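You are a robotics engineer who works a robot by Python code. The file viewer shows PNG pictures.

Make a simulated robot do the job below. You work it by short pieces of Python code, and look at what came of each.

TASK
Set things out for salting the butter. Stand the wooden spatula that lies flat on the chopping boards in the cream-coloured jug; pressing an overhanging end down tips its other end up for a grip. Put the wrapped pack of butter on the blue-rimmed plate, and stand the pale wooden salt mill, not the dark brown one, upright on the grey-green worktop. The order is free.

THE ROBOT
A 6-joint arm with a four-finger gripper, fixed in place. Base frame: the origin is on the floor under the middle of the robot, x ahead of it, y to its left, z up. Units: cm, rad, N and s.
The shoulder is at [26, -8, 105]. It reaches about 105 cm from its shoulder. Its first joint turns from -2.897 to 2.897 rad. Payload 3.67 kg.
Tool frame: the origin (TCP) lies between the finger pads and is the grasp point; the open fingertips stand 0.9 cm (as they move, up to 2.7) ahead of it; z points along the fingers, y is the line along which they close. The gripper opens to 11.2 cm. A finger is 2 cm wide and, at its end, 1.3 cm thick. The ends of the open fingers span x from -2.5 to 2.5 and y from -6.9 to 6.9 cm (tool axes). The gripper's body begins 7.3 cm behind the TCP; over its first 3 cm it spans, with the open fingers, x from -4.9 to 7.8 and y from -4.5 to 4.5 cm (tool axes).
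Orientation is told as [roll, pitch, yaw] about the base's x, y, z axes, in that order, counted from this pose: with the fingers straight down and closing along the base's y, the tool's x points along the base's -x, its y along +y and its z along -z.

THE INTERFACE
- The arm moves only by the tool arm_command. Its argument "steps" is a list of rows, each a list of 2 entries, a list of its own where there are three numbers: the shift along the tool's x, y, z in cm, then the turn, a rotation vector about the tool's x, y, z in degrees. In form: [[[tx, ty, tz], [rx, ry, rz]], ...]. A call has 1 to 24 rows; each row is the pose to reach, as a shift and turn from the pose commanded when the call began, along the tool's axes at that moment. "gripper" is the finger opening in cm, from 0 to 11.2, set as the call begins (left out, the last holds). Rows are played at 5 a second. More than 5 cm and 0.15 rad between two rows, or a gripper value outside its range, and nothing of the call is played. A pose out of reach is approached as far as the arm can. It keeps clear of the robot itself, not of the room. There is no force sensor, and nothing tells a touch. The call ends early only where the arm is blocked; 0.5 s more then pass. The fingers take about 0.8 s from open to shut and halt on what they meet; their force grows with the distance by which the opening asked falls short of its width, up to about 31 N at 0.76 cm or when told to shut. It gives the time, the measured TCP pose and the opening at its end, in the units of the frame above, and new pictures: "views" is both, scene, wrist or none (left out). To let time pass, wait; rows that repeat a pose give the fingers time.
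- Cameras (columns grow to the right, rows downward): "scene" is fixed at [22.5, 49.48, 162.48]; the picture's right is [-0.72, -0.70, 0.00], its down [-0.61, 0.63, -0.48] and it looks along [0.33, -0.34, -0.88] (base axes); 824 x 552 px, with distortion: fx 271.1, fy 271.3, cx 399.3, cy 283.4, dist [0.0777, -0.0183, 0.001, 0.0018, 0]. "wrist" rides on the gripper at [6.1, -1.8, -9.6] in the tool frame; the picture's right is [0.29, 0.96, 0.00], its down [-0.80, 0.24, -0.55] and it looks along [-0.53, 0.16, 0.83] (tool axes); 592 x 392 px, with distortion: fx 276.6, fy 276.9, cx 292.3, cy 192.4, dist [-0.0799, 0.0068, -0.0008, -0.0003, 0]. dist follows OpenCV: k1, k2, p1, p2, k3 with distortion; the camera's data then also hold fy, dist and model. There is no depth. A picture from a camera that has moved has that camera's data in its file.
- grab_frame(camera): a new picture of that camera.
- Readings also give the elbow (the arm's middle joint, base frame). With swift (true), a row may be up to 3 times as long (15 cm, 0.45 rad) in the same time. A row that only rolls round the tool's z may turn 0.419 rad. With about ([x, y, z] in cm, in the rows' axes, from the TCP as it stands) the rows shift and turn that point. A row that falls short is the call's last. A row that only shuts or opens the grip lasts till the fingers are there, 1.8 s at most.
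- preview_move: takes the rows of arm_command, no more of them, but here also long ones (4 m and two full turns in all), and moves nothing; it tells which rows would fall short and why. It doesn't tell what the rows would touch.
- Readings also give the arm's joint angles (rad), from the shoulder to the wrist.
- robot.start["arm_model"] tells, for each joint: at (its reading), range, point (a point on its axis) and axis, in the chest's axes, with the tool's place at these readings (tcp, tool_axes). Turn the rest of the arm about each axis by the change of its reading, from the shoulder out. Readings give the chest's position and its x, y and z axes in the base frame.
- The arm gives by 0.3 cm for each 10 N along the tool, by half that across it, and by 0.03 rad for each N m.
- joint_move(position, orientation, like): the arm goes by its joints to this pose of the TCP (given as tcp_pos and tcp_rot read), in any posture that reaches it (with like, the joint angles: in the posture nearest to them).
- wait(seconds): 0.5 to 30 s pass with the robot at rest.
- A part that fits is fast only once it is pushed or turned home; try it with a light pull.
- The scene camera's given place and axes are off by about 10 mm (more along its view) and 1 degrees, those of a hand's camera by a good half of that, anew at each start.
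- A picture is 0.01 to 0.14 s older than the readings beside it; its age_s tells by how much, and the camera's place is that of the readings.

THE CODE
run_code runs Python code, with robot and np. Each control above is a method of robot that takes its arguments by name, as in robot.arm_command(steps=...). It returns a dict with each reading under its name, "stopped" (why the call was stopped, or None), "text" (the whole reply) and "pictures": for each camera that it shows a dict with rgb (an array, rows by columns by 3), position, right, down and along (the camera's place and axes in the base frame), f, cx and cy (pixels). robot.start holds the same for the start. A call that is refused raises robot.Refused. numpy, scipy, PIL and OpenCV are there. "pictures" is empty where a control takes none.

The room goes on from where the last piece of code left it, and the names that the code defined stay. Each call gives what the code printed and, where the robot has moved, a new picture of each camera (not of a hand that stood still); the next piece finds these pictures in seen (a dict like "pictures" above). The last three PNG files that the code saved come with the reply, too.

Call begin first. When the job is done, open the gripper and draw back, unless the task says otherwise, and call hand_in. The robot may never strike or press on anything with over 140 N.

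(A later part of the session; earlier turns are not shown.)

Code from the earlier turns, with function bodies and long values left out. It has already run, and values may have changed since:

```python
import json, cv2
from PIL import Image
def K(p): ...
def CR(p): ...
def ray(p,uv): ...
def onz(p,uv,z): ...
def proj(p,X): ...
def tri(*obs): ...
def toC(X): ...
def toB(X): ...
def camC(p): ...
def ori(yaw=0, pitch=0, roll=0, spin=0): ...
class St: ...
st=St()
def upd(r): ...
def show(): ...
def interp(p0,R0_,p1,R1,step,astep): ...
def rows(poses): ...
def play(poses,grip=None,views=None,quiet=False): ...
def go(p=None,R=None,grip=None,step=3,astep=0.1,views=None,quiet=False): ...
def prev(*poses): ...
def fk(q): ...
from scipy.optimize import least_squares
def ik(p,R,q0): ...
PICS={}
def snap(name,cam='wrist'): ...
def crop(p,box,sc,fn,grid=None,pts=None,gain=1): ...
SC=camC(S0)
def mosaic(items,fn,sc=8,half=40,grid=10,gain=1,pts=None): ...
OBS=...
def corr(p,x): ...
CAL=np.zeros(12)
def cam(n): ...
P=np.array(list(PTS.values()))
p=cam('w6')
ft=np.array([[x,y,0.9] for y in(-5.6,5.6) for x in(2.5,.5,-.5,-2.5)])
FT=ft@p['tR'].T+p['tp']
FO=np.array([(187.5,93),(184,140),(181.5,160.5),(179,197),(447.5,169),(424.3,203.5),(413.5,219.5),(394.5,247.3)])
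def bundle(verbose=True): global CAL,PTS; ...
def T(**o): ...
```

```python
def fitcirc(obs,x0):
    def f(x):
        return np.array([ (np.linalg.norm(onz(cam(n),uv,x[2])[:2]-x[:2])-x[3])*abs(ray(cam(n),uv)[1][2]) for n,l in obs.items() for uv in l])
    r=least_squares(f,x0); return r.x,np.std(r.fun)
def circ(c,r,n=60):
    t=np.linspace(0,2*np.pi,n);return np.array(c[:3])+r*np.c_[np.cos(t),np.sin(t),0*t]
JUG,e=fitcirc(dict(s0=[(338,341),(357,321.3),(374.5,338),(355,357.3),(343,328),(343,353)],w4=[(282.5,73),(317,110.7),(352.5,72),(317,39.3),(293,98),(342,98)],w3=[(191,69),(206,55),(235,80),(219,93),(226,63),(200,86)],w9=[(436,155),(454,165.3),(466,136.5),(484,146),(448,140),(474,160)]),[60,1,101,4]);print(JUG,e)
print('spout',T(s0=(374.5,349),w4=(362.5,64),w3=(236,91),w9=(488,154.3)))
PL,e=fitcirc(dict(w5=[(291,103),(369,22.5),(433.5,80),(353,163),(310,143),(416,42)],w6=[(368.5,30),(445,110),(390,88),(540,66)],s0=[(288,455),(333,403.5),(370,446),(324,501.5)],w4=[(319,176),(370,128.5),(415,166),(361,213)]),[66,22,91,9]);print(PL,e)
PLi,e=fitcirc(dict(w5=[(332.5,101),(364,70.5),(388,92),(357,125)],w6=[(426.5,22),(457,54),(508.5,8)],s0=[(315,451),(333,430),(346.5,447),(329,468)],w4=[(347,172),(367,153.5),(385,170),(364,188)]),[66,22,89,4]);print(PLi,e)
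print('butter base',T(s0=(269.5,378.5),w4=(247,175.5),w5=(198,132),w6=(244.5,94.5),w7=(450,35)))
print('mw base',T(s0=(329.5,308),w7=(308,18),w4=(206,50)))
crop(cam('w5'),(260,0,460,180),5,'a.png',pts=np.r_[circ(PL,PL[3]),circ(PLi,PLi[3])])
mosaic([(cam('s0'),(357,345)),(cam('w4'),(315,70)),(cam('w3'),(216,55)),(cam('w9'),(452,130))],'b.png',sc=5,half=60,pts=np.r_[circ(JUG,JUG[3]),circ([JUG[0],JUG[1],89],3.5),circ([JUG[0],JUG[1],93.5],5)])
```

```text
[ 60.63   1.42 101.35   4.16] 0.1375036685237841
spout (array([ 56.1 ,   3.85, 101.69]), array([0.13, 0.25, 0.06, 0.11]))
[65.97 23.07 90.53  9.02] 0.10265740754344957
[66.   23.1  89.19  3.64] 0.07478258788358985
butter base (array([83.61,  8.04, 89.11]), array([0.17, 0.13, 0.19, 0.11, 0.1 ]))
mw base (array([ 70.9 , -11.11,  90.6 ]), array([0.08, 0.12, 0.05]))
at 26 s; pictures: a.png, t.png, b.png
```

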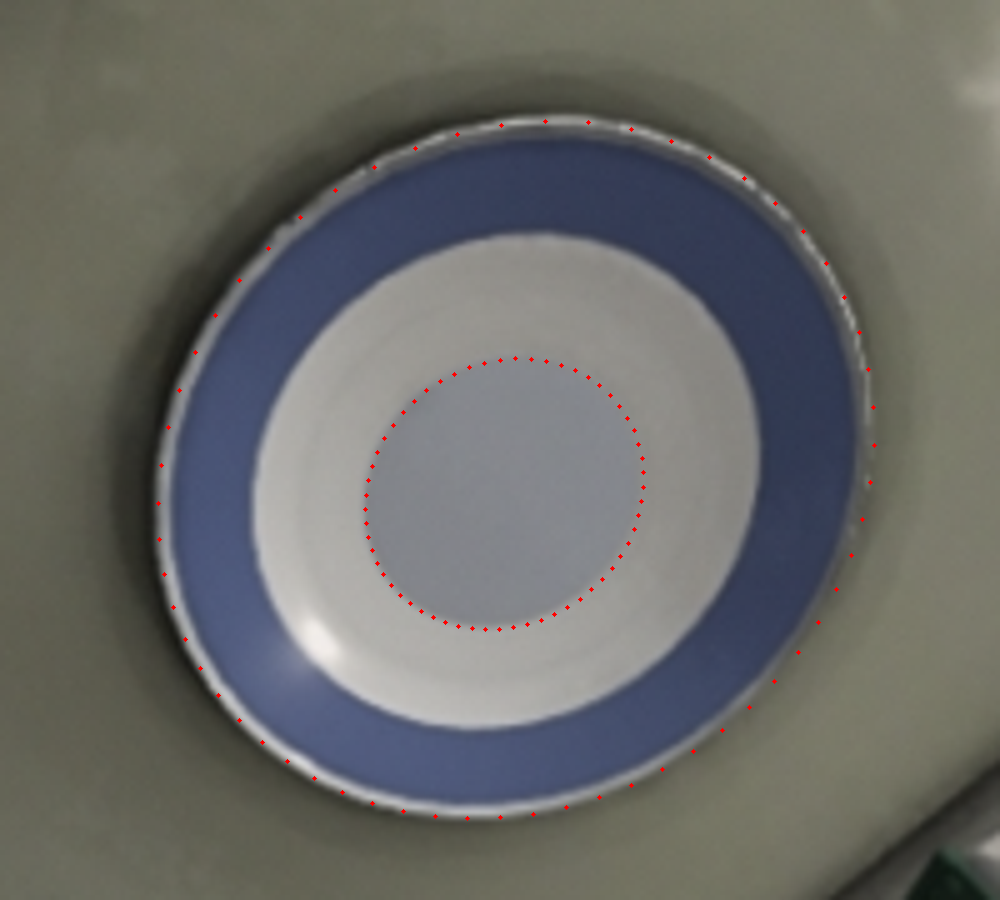

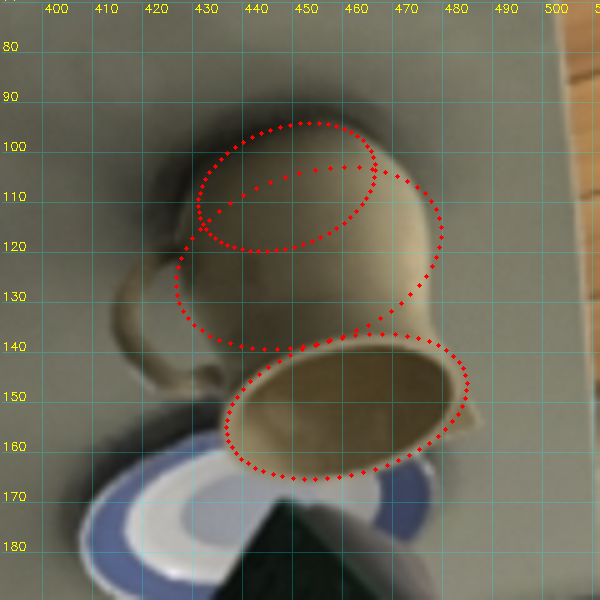

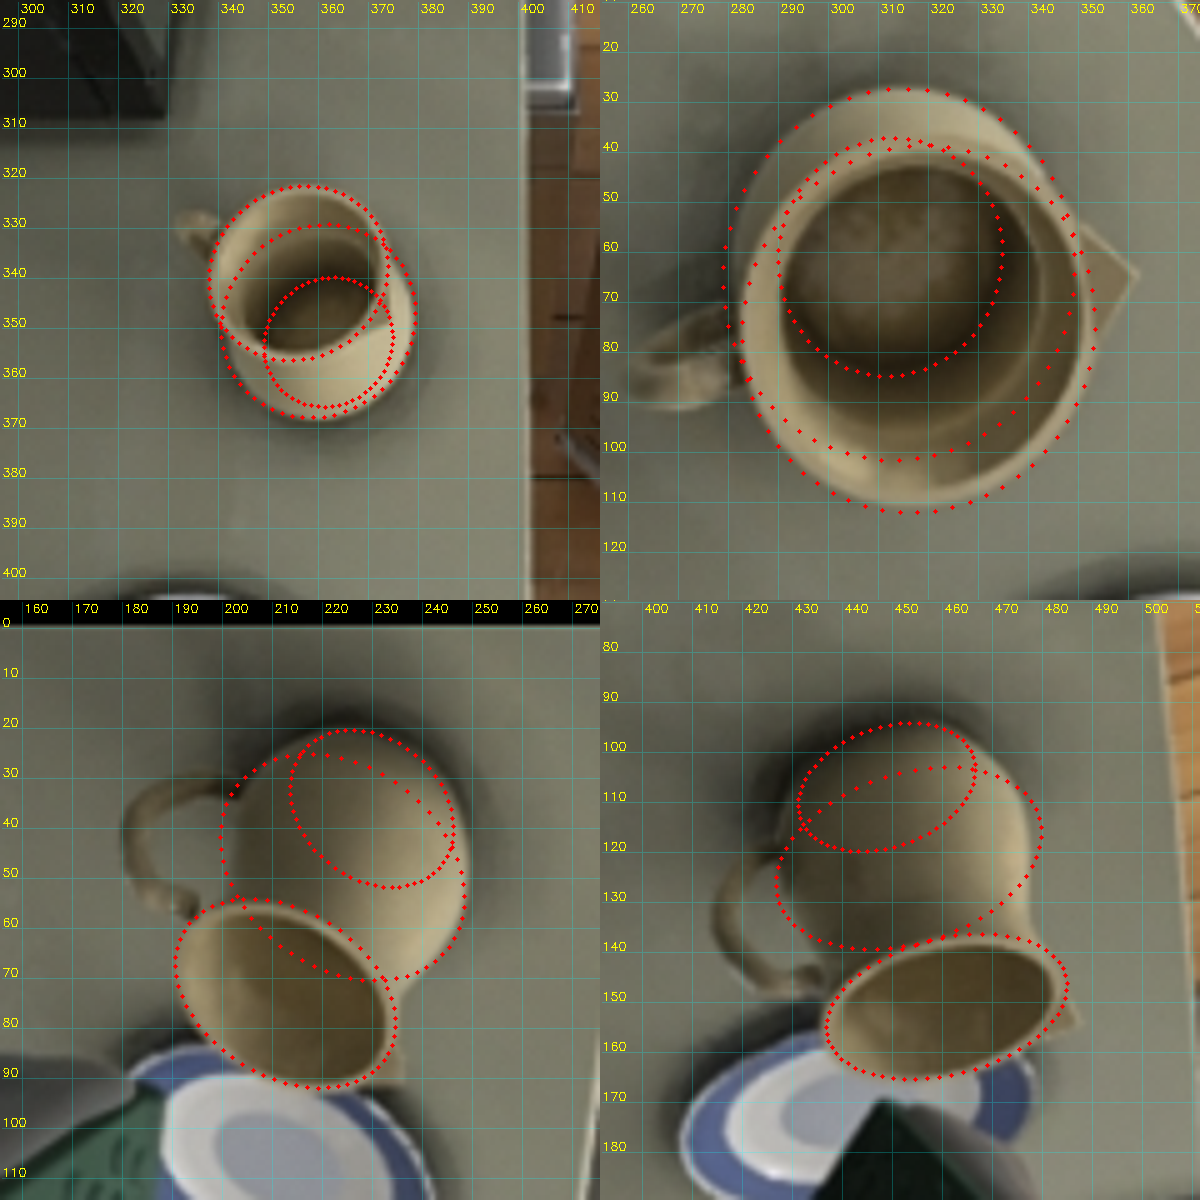

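```python
go((62,-10,130),ori(30,15),quiet=True)
go((66,8,118),ori(50,15))
for pit in (12,16,20,25):
    q,e=ik(np.array([88.5,10.4,92.3]),ori(60.6,pit),st.q);print(pit,q,round(e,2),fk(q)[0][[3,4,5]].ravel())
G={}
for g in (8.5,6,3,0.0):
    go(grip=g,quiet=True); robot.wait(seconds=0.5); r=robot.grab_frame(camera='wrist'); G[g]=snap('g%s'%g); print(g,r.get('finger_gap'),st.gap)
ims=[]
for g in G:
    p=cam(G[g]); ft=np.array([[x,y,z] for y in(-g/2,g/2) for x in(2.5,.5) for z in (2,2.7)])
    crop(p,(170,60,420,240),3,'t.png',grid=20,pts=ft@p['tR'].T+p['tp'],gain=1.4); ims.append(np.array(Image.open('t.png')))
Image.fromarray(np.vstack([np.hstack(ims[:2]),np.hstack(ims[2:])])).save('a.png')
go(grip=9.5)
```

```text
t 31.3 p [ 65.91   8.14 118.18] cmd [ 66.   8. 118.] z [ 0.17  0.2  -0.97] y [-0.76  0.64  0.  ] rerr 0.17 gap 11.2 q [-1.41  0.34  0.    1.4   0.06  1.16 -0.25] elbow [ 27.47 -13.4  143.69] stopped None
12 [-1.25  1.2   0.    0.49  0.12  1.28 -0.61] 0.0 [ 49.44  -5.12 116.76  60.47   0.59 119.3   86.08   6.11 115.43]
16 [-1.24  1.12  0.    0.65  0.17  1.14 -0.65] 0.0 [ 48.81  -5.99 119.69  60.05  -0.34 121.24  85.3    4.72 115.03]
20 [-1.23  1.07  0.    0.75  0.23  1.04 -0.69] 0.0 [ 48.32  -6.78 121.68  59.7   -1.25 122.51  84.53   3.35 114.52]
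25 [-1.21  1.03  0.    0.85  0.31  0.92 -0.77] 0.0 [ 47.86  -7.72 123.48  59.35  -2.36 123.6   83.59   1.69 113.73]
8.5 None 8.49
6 None 6.02
3 None 2.97
0.0 None 0.0
t 37.6 p [ 65.91   8.28 118.03] cmd [ 66.   8. 118.] z [ 0.16  0.2  -0.97] y [-0.76  0.65  0.  ] rerr 0.37 gap 9.51 q [-1.41  0.34  0.    1.4   0.07  1.16 -0.25] elbow [ 27.39 -13.51 143.89] stopped None
at 38 s; pictures: scene, wrist, t.png, a.png
```

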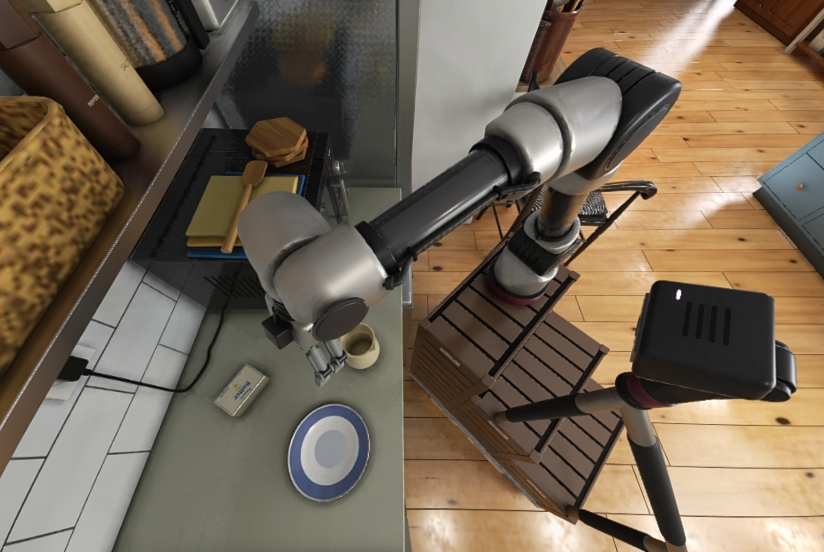

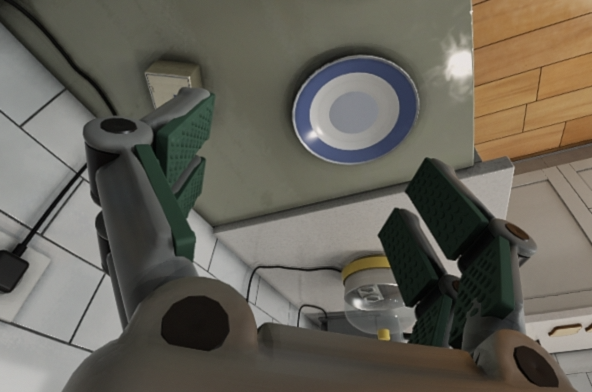

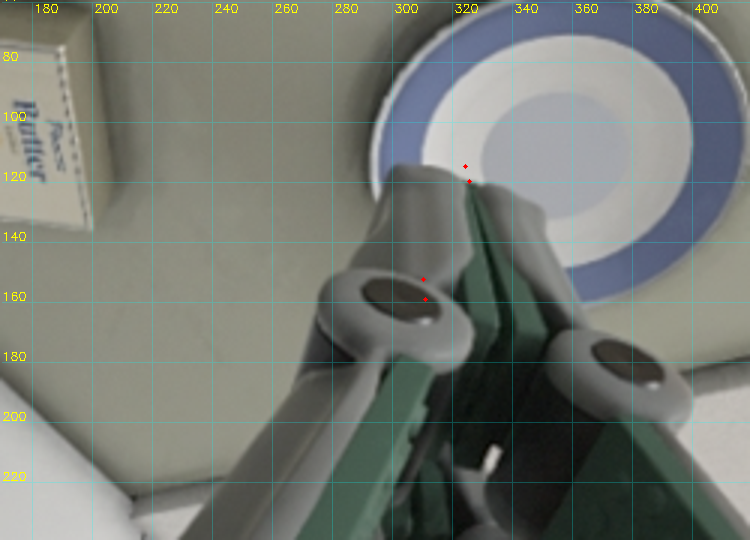

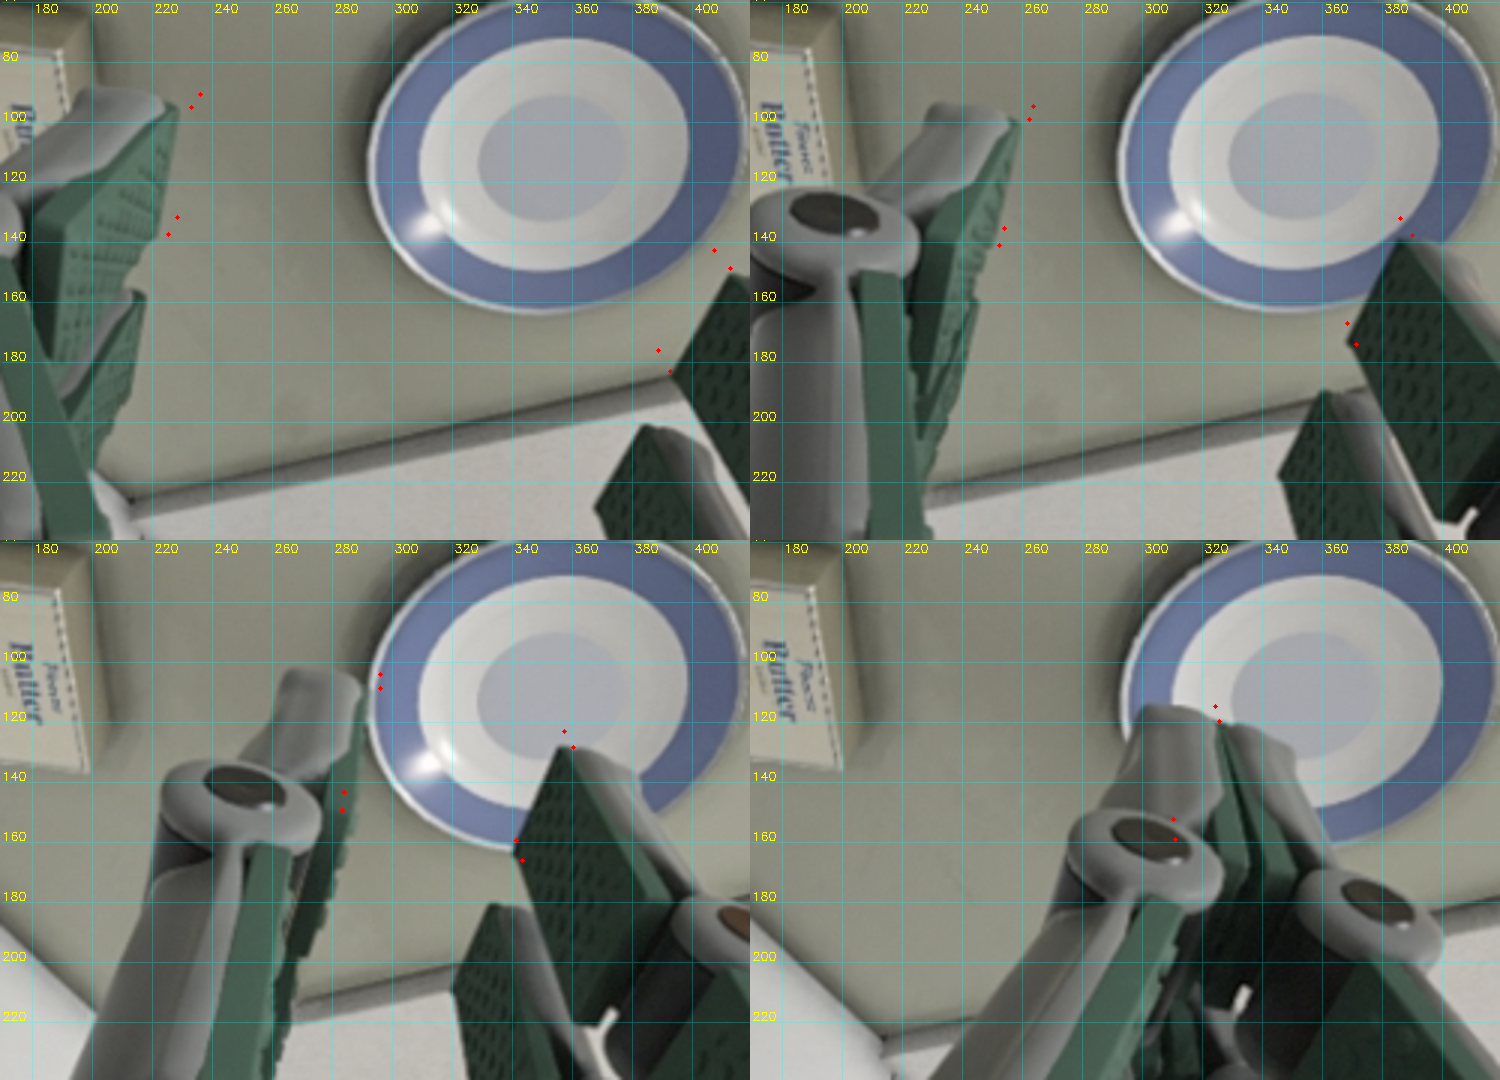

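```python
RB=ori(60.6,15); BUT=np.array([88.7,10.73,92.45])
go((78,11,108),RB,grip=10,quiet=True)
go(BUT-RB[:,2]*7+[0,0,0],RB,step=2); robot.wait(seconds=0.5); wb=snap('wb1')
crop(cam(wb),(150,0,480,260),3,'a.png',grid=20,pts=np.array([PTS[k] for k in('bA','bB','bC','bD','sun')]))
```

```text
t 41.1 p [87.65  9.09 99.18] cmd [87.81  9.15 99.21] z [ 0.12  0.22 -0.97] y [-0.87  0.49  0.01] rerr 0.55 gap 10.03 q [-1.23  1.04  0.    0.61  0.15  1.27 -0.62] elbow [ 47.6   -6.53 122.74] stopped None
at 42 s; pictures: scene, wrist, a.png
```

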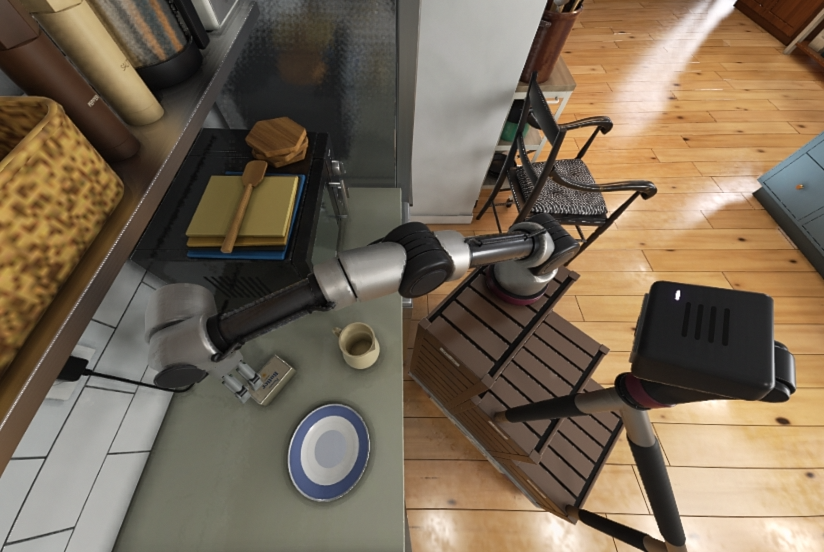

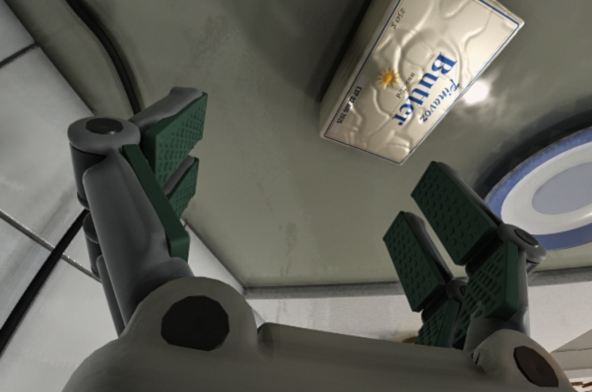

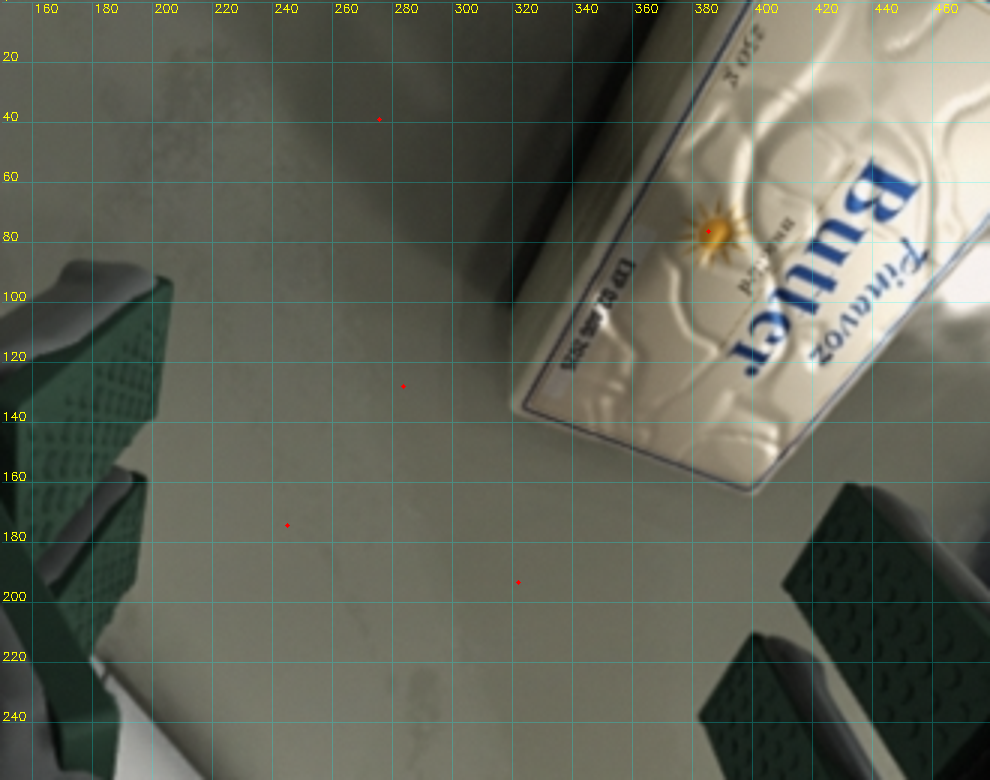

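```python
s1=snap('s1','scene'); wb=snap('wb2')
d=np.abs(cv2.GaussianBlur(s1['rgb'].astype(np.float32),(0,0),1)-cv2.GaussianBlur(SC['rgb'].astype(np.float32),(0,0),1)).max(2)
Image.fromarray(np.clip(d*4,0,255).astype(np.uint8)).save('b.png')
for n,uv in dict(bC=(319.5,136),bD=(400,165),bA=(525,23),sun=(387,76)).items(): print(n,onz(cam(wb),uv,92.62))
crop(cam(s1),(200,330,330,430),8,'a.png',grid=10)
crop(cam(wb),(290,0,560,190),4,'c.png',grid=10)
```

```text
bC [87.77 11.13 92.62]
bD [82.73 14.46 92.62]
bA [77.19  6.29 92.62]
sun [83.6   7.9  92.62]
at 42 s; pictures: b.png, a.png, c.png
```

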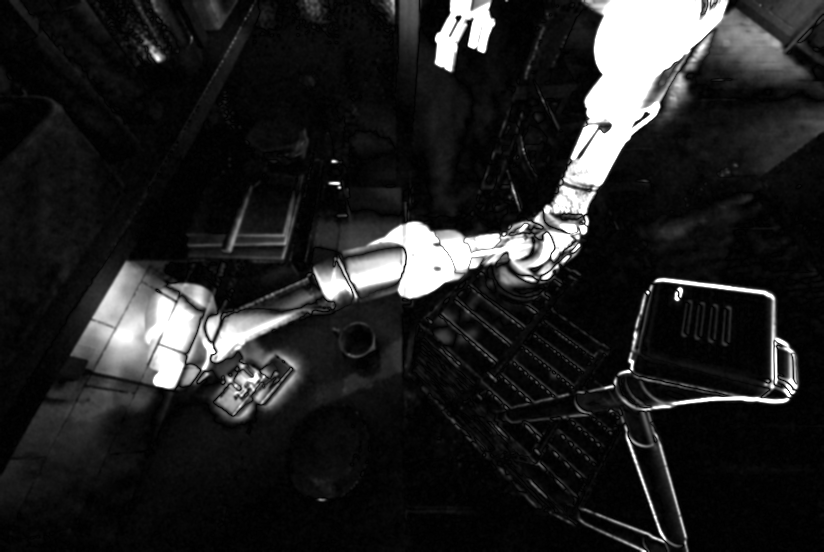

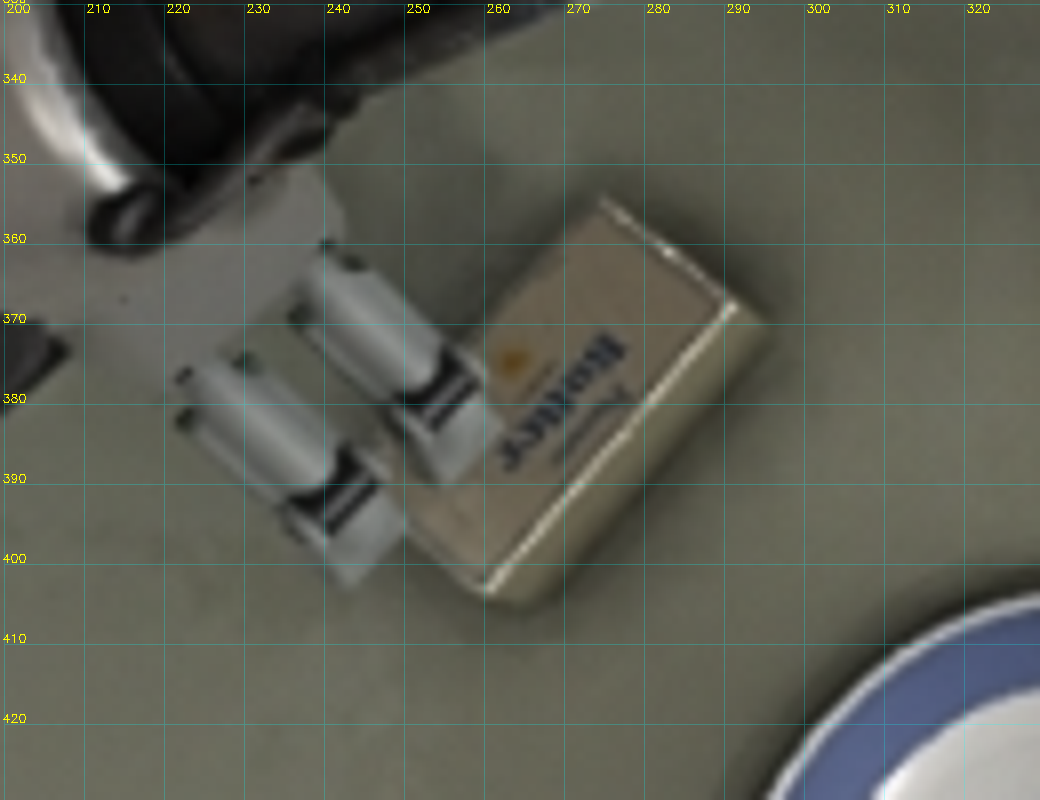

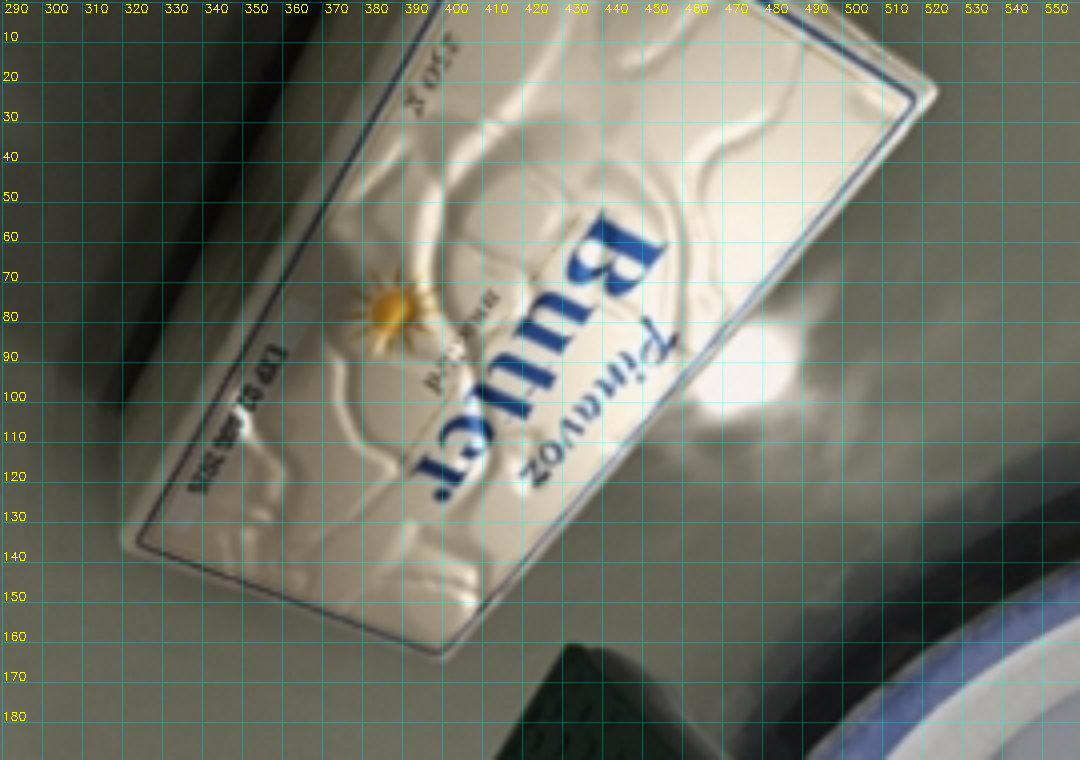

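```python
print(T(s1=(291.5,367.7),wb2=(524,22.5)),T(s1=(260,404),wb2=(400,165)),T(s1=(263.5,374.5),wb2=(387.5,77)))
RB=ori(56,8); BUT=np.array([82.45,8.65,92.35])
print(ik(BUT,RB,st.q))
go(BUT-RB[:,2]*6,RB,step=2); robot.wait(seconds=0.7); wb=snap('wb3')
BP=np.array([[87.77,11.13,92.62],[82.73,14.46,92.62],[77.19,6.29,92.62],[83.6,7.9,92.62]])
crop(cam(wb),(150,0,480,260),3,'a.png',grid=20,pts=BP)
```

```text
(array([77.39,  6.18, 92.86]), array([0.01, 0.01])) (array([82.81, 14.24, 92.88]), array([0.03, 0.03])) (array([83.67,  7.76, 93.08]), array([0.04, 0.04]))
(array([-1.28,  0.96,  0.  ,  0.97,  0.07,  1.08, -0.5 ]), np.float64(1.7313883296929888e-14))
t 43.0 p [81.89  7.97 98.21] cmd [81.98  7.96 98.29] z [ 0.08  0.11 -0.99] y [-0.83  0.56  0.  ] rerr 0.25 gap 10.03 q [-1.28  0.89  0.    0.96  0.07  1.18 -0.49] elbow [ 43.87  -7.   128.74] stopped None
at 44 s; pictures: scene, wrist, a.png
```

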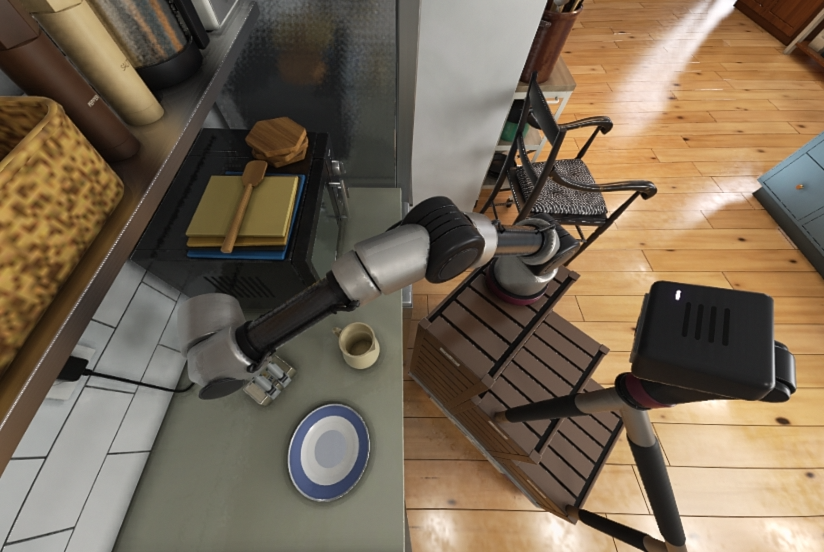

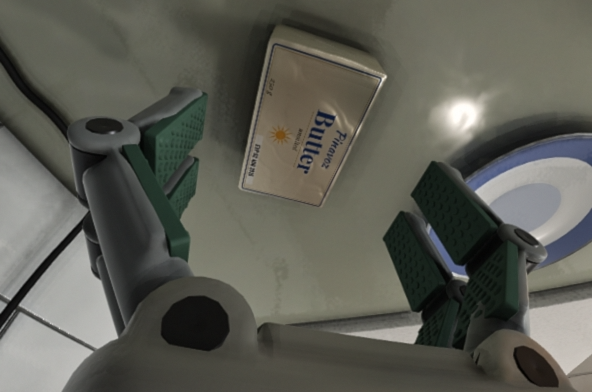

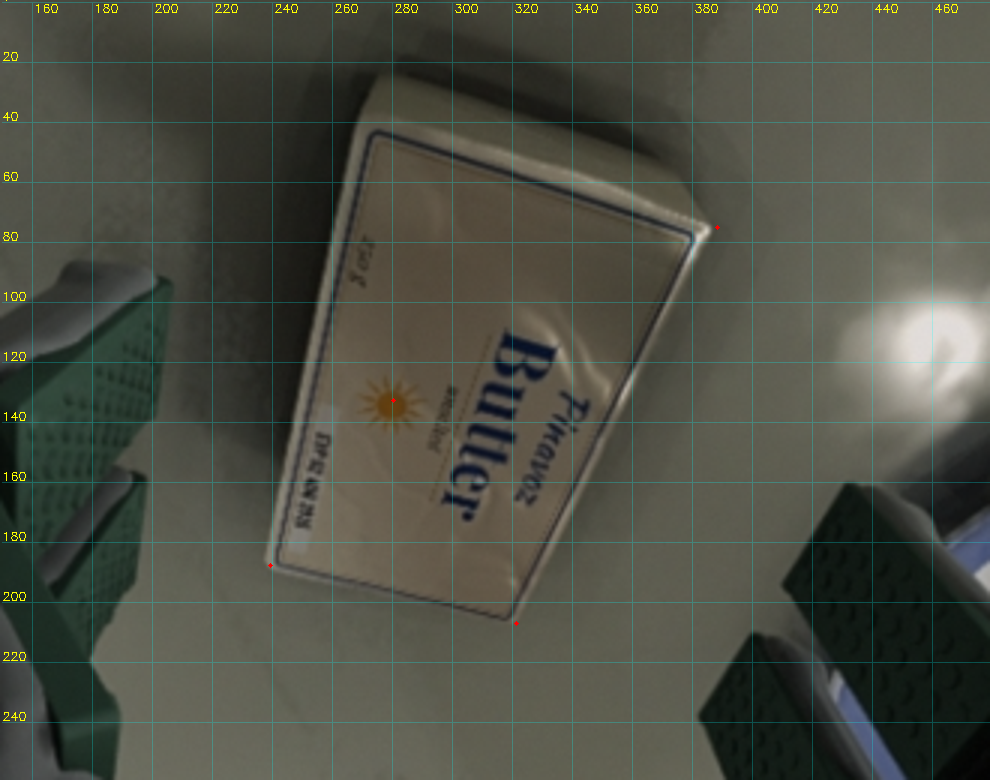

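```python
BUT=np.array([82.55,8.6,92.45])
go(BUT,RB,step=1.5)
go(grip=7.0,quiet=True); go(grip=5.45); robot.wait(seconds=0.5); wb=snap('wb4')
```

```text
t 44.9 p [82.33  8.81 92.56] cmd [82.55  8.6  92.45] z [ 0.08  0.11 -0.99] y [-0.83  0.56  0.  ] rerr 0.21 gap 10.03 q [-1.29  0.96  0.    0.98  0.07  1.09 -0.49] elbow [ 45.14  -5.66 126.3 ] stopped None
t 46.7 p [82.28  8.79 92.61] cmd [82.55  8.6  92.45] z [ 0.08  0.11 -0.99] y [-0.83  0.56 -0.  ] rerr 0.3 gap 6.18 q [-1.29  0.95  0.    0.99  0.07  1.08 -0.49] elbow [ 45.37  -6.   126.09] stopped None
at 47 s; pictures: scene, wrist
```

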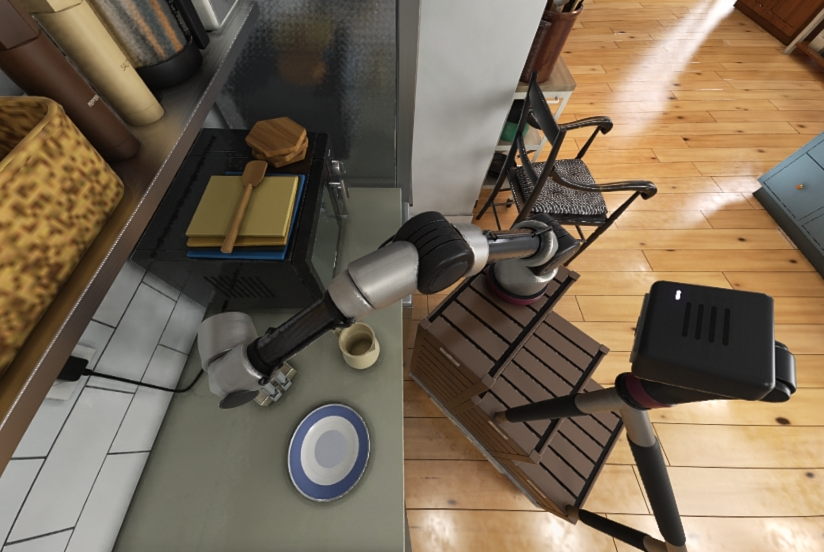

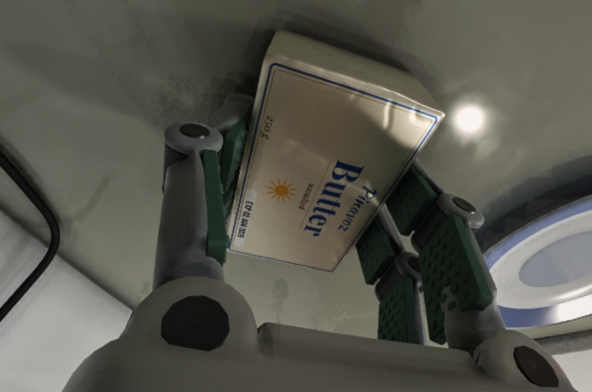

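```python
go(BUT+[0,0,7],step=1.5,quiet=True)
go((74,21,99.5),step=2,quiet=True)
go((66.05,23.05,97),step=2); robot.wait(seconds=0.7); wb=snap('wb5')
crop(cam(wb),(100,0,560,320),2,'a.png',pts=np.r_[circ(PL,PL[3]),circ(PLi,PLi[3])])
```

```text
t 52.4 p [65.88 22.95 96.94] cmd [66.05 23.05 97.  ] z [ 0.08  0.11 -0.99] y [-0.83  0.56 -0.  ] rerr 0.15 gap 6.18 q [-1.59  0.74  0.    1.29  0.02  0.98 -0.17] elbow [ 34.39  -0.78 133.67] stopped None
at 53 s; pictures: scene, wrist, a.png
```

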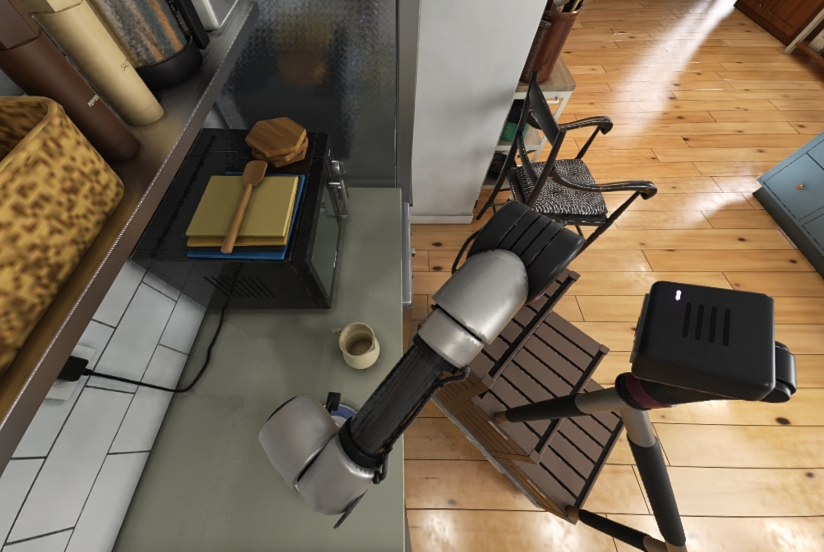

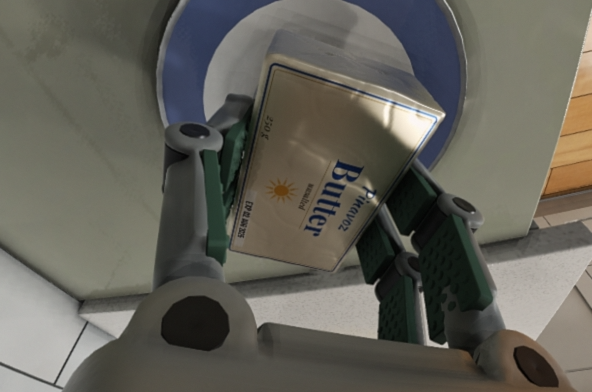

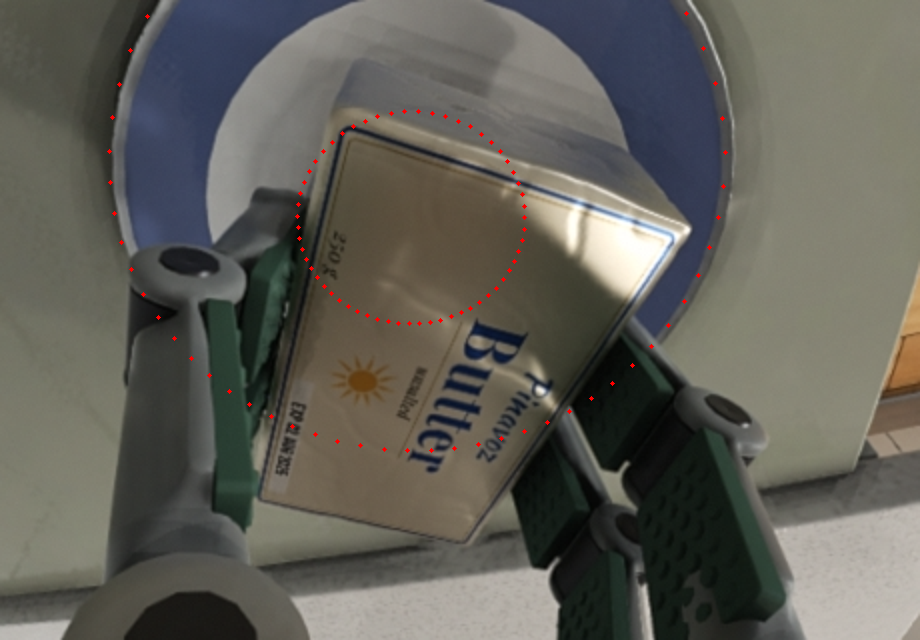

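```python
print(fitcirc(dict(w5=[(310.5,100),(367,46.5),(412,90),(355,145.5)],w6=[(395.5,25),(446,85),(545,5)],s0=[(301,452),(333,416),(359,447),(326,485)]),[66,23,90,6]))
for z in (94.5,93.7,93.35,93.1):
    go((66.15,23.15,z),step=1); robot.wait(seconds=0.5); r=robot.wait(seconds=0.5); upd(r); print(st.p)
    p=snap('wb6')
    a=cv2.cvtColor(p['rgb'],cv2.COLOR_RGB2GRAY).astype(np.float32); b=cv2.cvtColor(PICS['wb5']['rgb'],cv2.COLOR_RGB2GRAY).astype(np.float32)
    print(z,cv2.phaseCorrelate(a[160:240,260:370],b[160:240,260:370]))
```

```text
(array([66.01, 23.09, 89.8 ,  6.49]), np.float64(0.06773712152112625))
t 54.1 p [65.95 23.21 94.64] cmd [66.15 23.15 94.5 ] z [ 0.08  0.11 -0.99] y [-0.83  0.56 -0.  ] rerr 0.15 gap 6.18 q [-1.59  0.77  0.    1.3   0.02  0.94 -0.17] elbow [ 34.97  -0.31 132.51] stopped None
[65.94 23.2  94.66]
94.5 ((0.05063173575064184, -0.007609990822686541), 0.990164479315281)
t 55.8 p [66.   23.34 93.74] cmd [66.15 23.15 93.7 ] z [ 0.08  0.11 -0.99] y [-0.83  0.56 -0.  ] rerr 0.15 gap 6.18 q [-1.59  0.78  0.    1.3   0.02  0.93 -0.17] elbow [ 35.51   0.11 132.79] stopped None
[66.13 23.21 93.73]
93.7 ((0.0146369746822117, 0.0004836234783454074), 0.995034556388855)
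t 57.1 p [65.95 23.38 93.56] cmd [66.15 23.15 93.35] z [ 0.08  0.11 -0.99] y [-0.83  0.56  0.  ] rerr 0.15 gap 6.18 q [-1.59  0.78  0.    1.31  0.03  0.92 -0.17] elbow [ 35.51   0.11 132.79] stopped None
[65.97 23.37 93.55]
93.35 ((-0.007394378199172991, -0.0238290572702482), 0.986536894440651)
t 58.7 p [65.98 23.36 93.51] cmd [66.15 23.15 93.1 ] z [ 0.08  0.12 -0.99] y [-0.83  0.56  0.  ] rerr 0.39 gap 6.18 q [-1.59  0.78  0.    1.31  0.04  0.91 -0.18] elbow [ 35.61  -0.28 132.5 ] stopped None
[66.   23.36 93.51]
93.1 ((-0.005396927188868972, 0.005929394184548187), 0.9936055308580398)
at 60 s; pictures: scene, wrist
```

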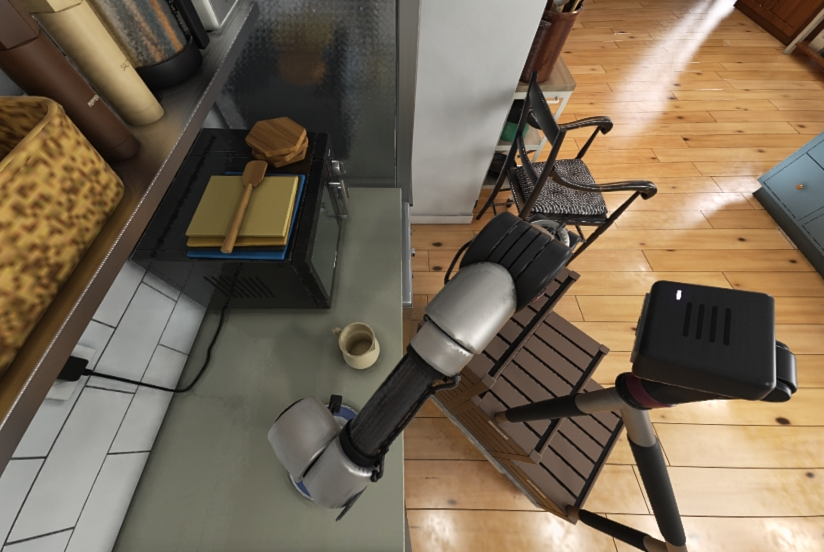

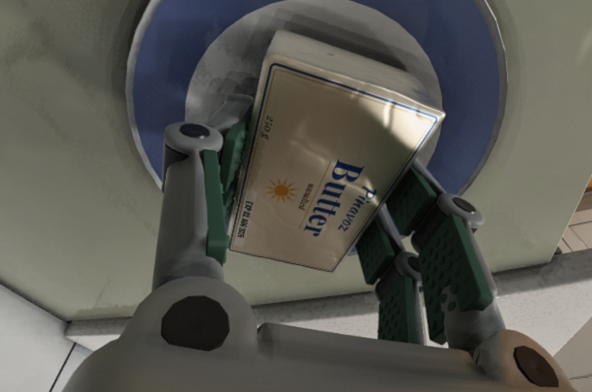

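```python
go((66.15,23.15,93.45),quiet=True)
go(grip=6.8,quiet=True); go(grip=8.8,quiet=True)
go((65.6,22.4,102),step=2,quiet=True)
go((64,15,116),ori(30,12),grip=11.2); robot.wait(seconds=0.5); wb=snap('wb7')
```

```text
t 65.1 p [ 64.    15.09 116.02] cmd [ 64.  15. 116.] z [ 0.18  0.11 -0.98] y [-0.5   0.86  0.  ] rerr 0.3 gap 11.15 q [-1.55  0.42  0.    1.34 -0.05  1.18  0.27] elbow [ 27.65  -9.14 142.2 ] stopped None
at 66 s; pictures: scene, wrist
```

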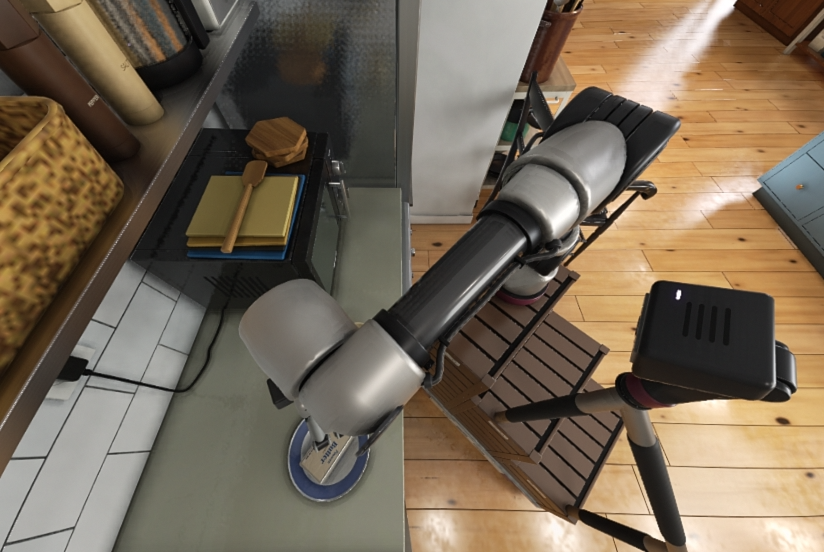

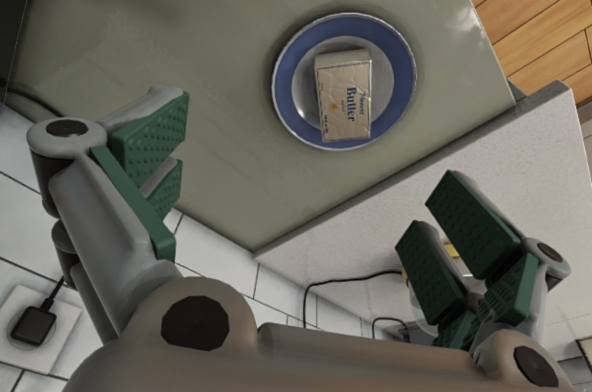

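```python
go((58,-8,132),ori(10,25),quiet=True)
for n,p,R in [('m1',(64,-12,154),ori(-15,52)),('m2',(64,-30,154),ori(15,52)),('m3',(58,-22,158),ori(0,88))]:
    print(ik(np.array(p),R,st.q))
go((62,-12,154),ori(-15,52)); robot.wait(seconds=0.5); snap('m1')
go((64,-30,154),ori(15,52)); robot.wait(seconds=0.5); snap('m2')
go((60,-22,160),ori(0,80)); robot.wait(seconds=0.5); snap('m3')
for n,f in zip(('m1','m2','m3'),'abc'): crop(cam(n),(0,0,592,392),2,f+'.png',grid=50)
```

```text
(array([-1.39,  0.01,  0.  ,  1.2 , -0.68,  1.32,  0.84]), np.float64(5.5009352124506245e-14))
(array([-0.64, -0.03,  0.  ,  1.05,  0.32,  1.26, -0.35]), np.float64(6.199132139901284e-13))
(array([-1.02, -0.46,  0.  ,  1.92, -1.05,  0.29,  1.04]), np.float64(3.157453546210849e-14))
t 70.6 p [ 61.96 -11.65 154.18] cmd [ 62. -12. 154.] z [ 0.76 -0.2  -0.62] y [0.26 0.97 0.  ] rerr 0.1 gap 11.15 q [-1.43 -0.03  0.    1.23 -0.7   1.34  0.86] elbow [ 15.14 -22.36 147.18] stopped None
t 72.9 p [ 63.84 -29.85 154.09] cmd [ 64. -30. 154.] z [ 0.76  0.21 -0.62] y [-0.26  0.96 -0.  ] rerr 0.26 gap 11.15 q [-0.65 -0.03  0.    1.04  0.32  1.27 -0.35] elbow [ 16.22 -24.04 147.49] stopped None
t 75.0 p [ 59.92 -21.85 160.26] cmd [ 60. -22. 160.] z [ 0.98 -0.01 -0.17] y [ 0.01  1.   -0.  ] rerr 0.3 gap 11.15 q [-1.1  -0.35  0.    1.64 -0.66  0.56  0.64] elbow [  2.95 -27.47 146.29] stopped None
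at 75 s; pictures: scene, wrist, a.png, b.png, c.png
```

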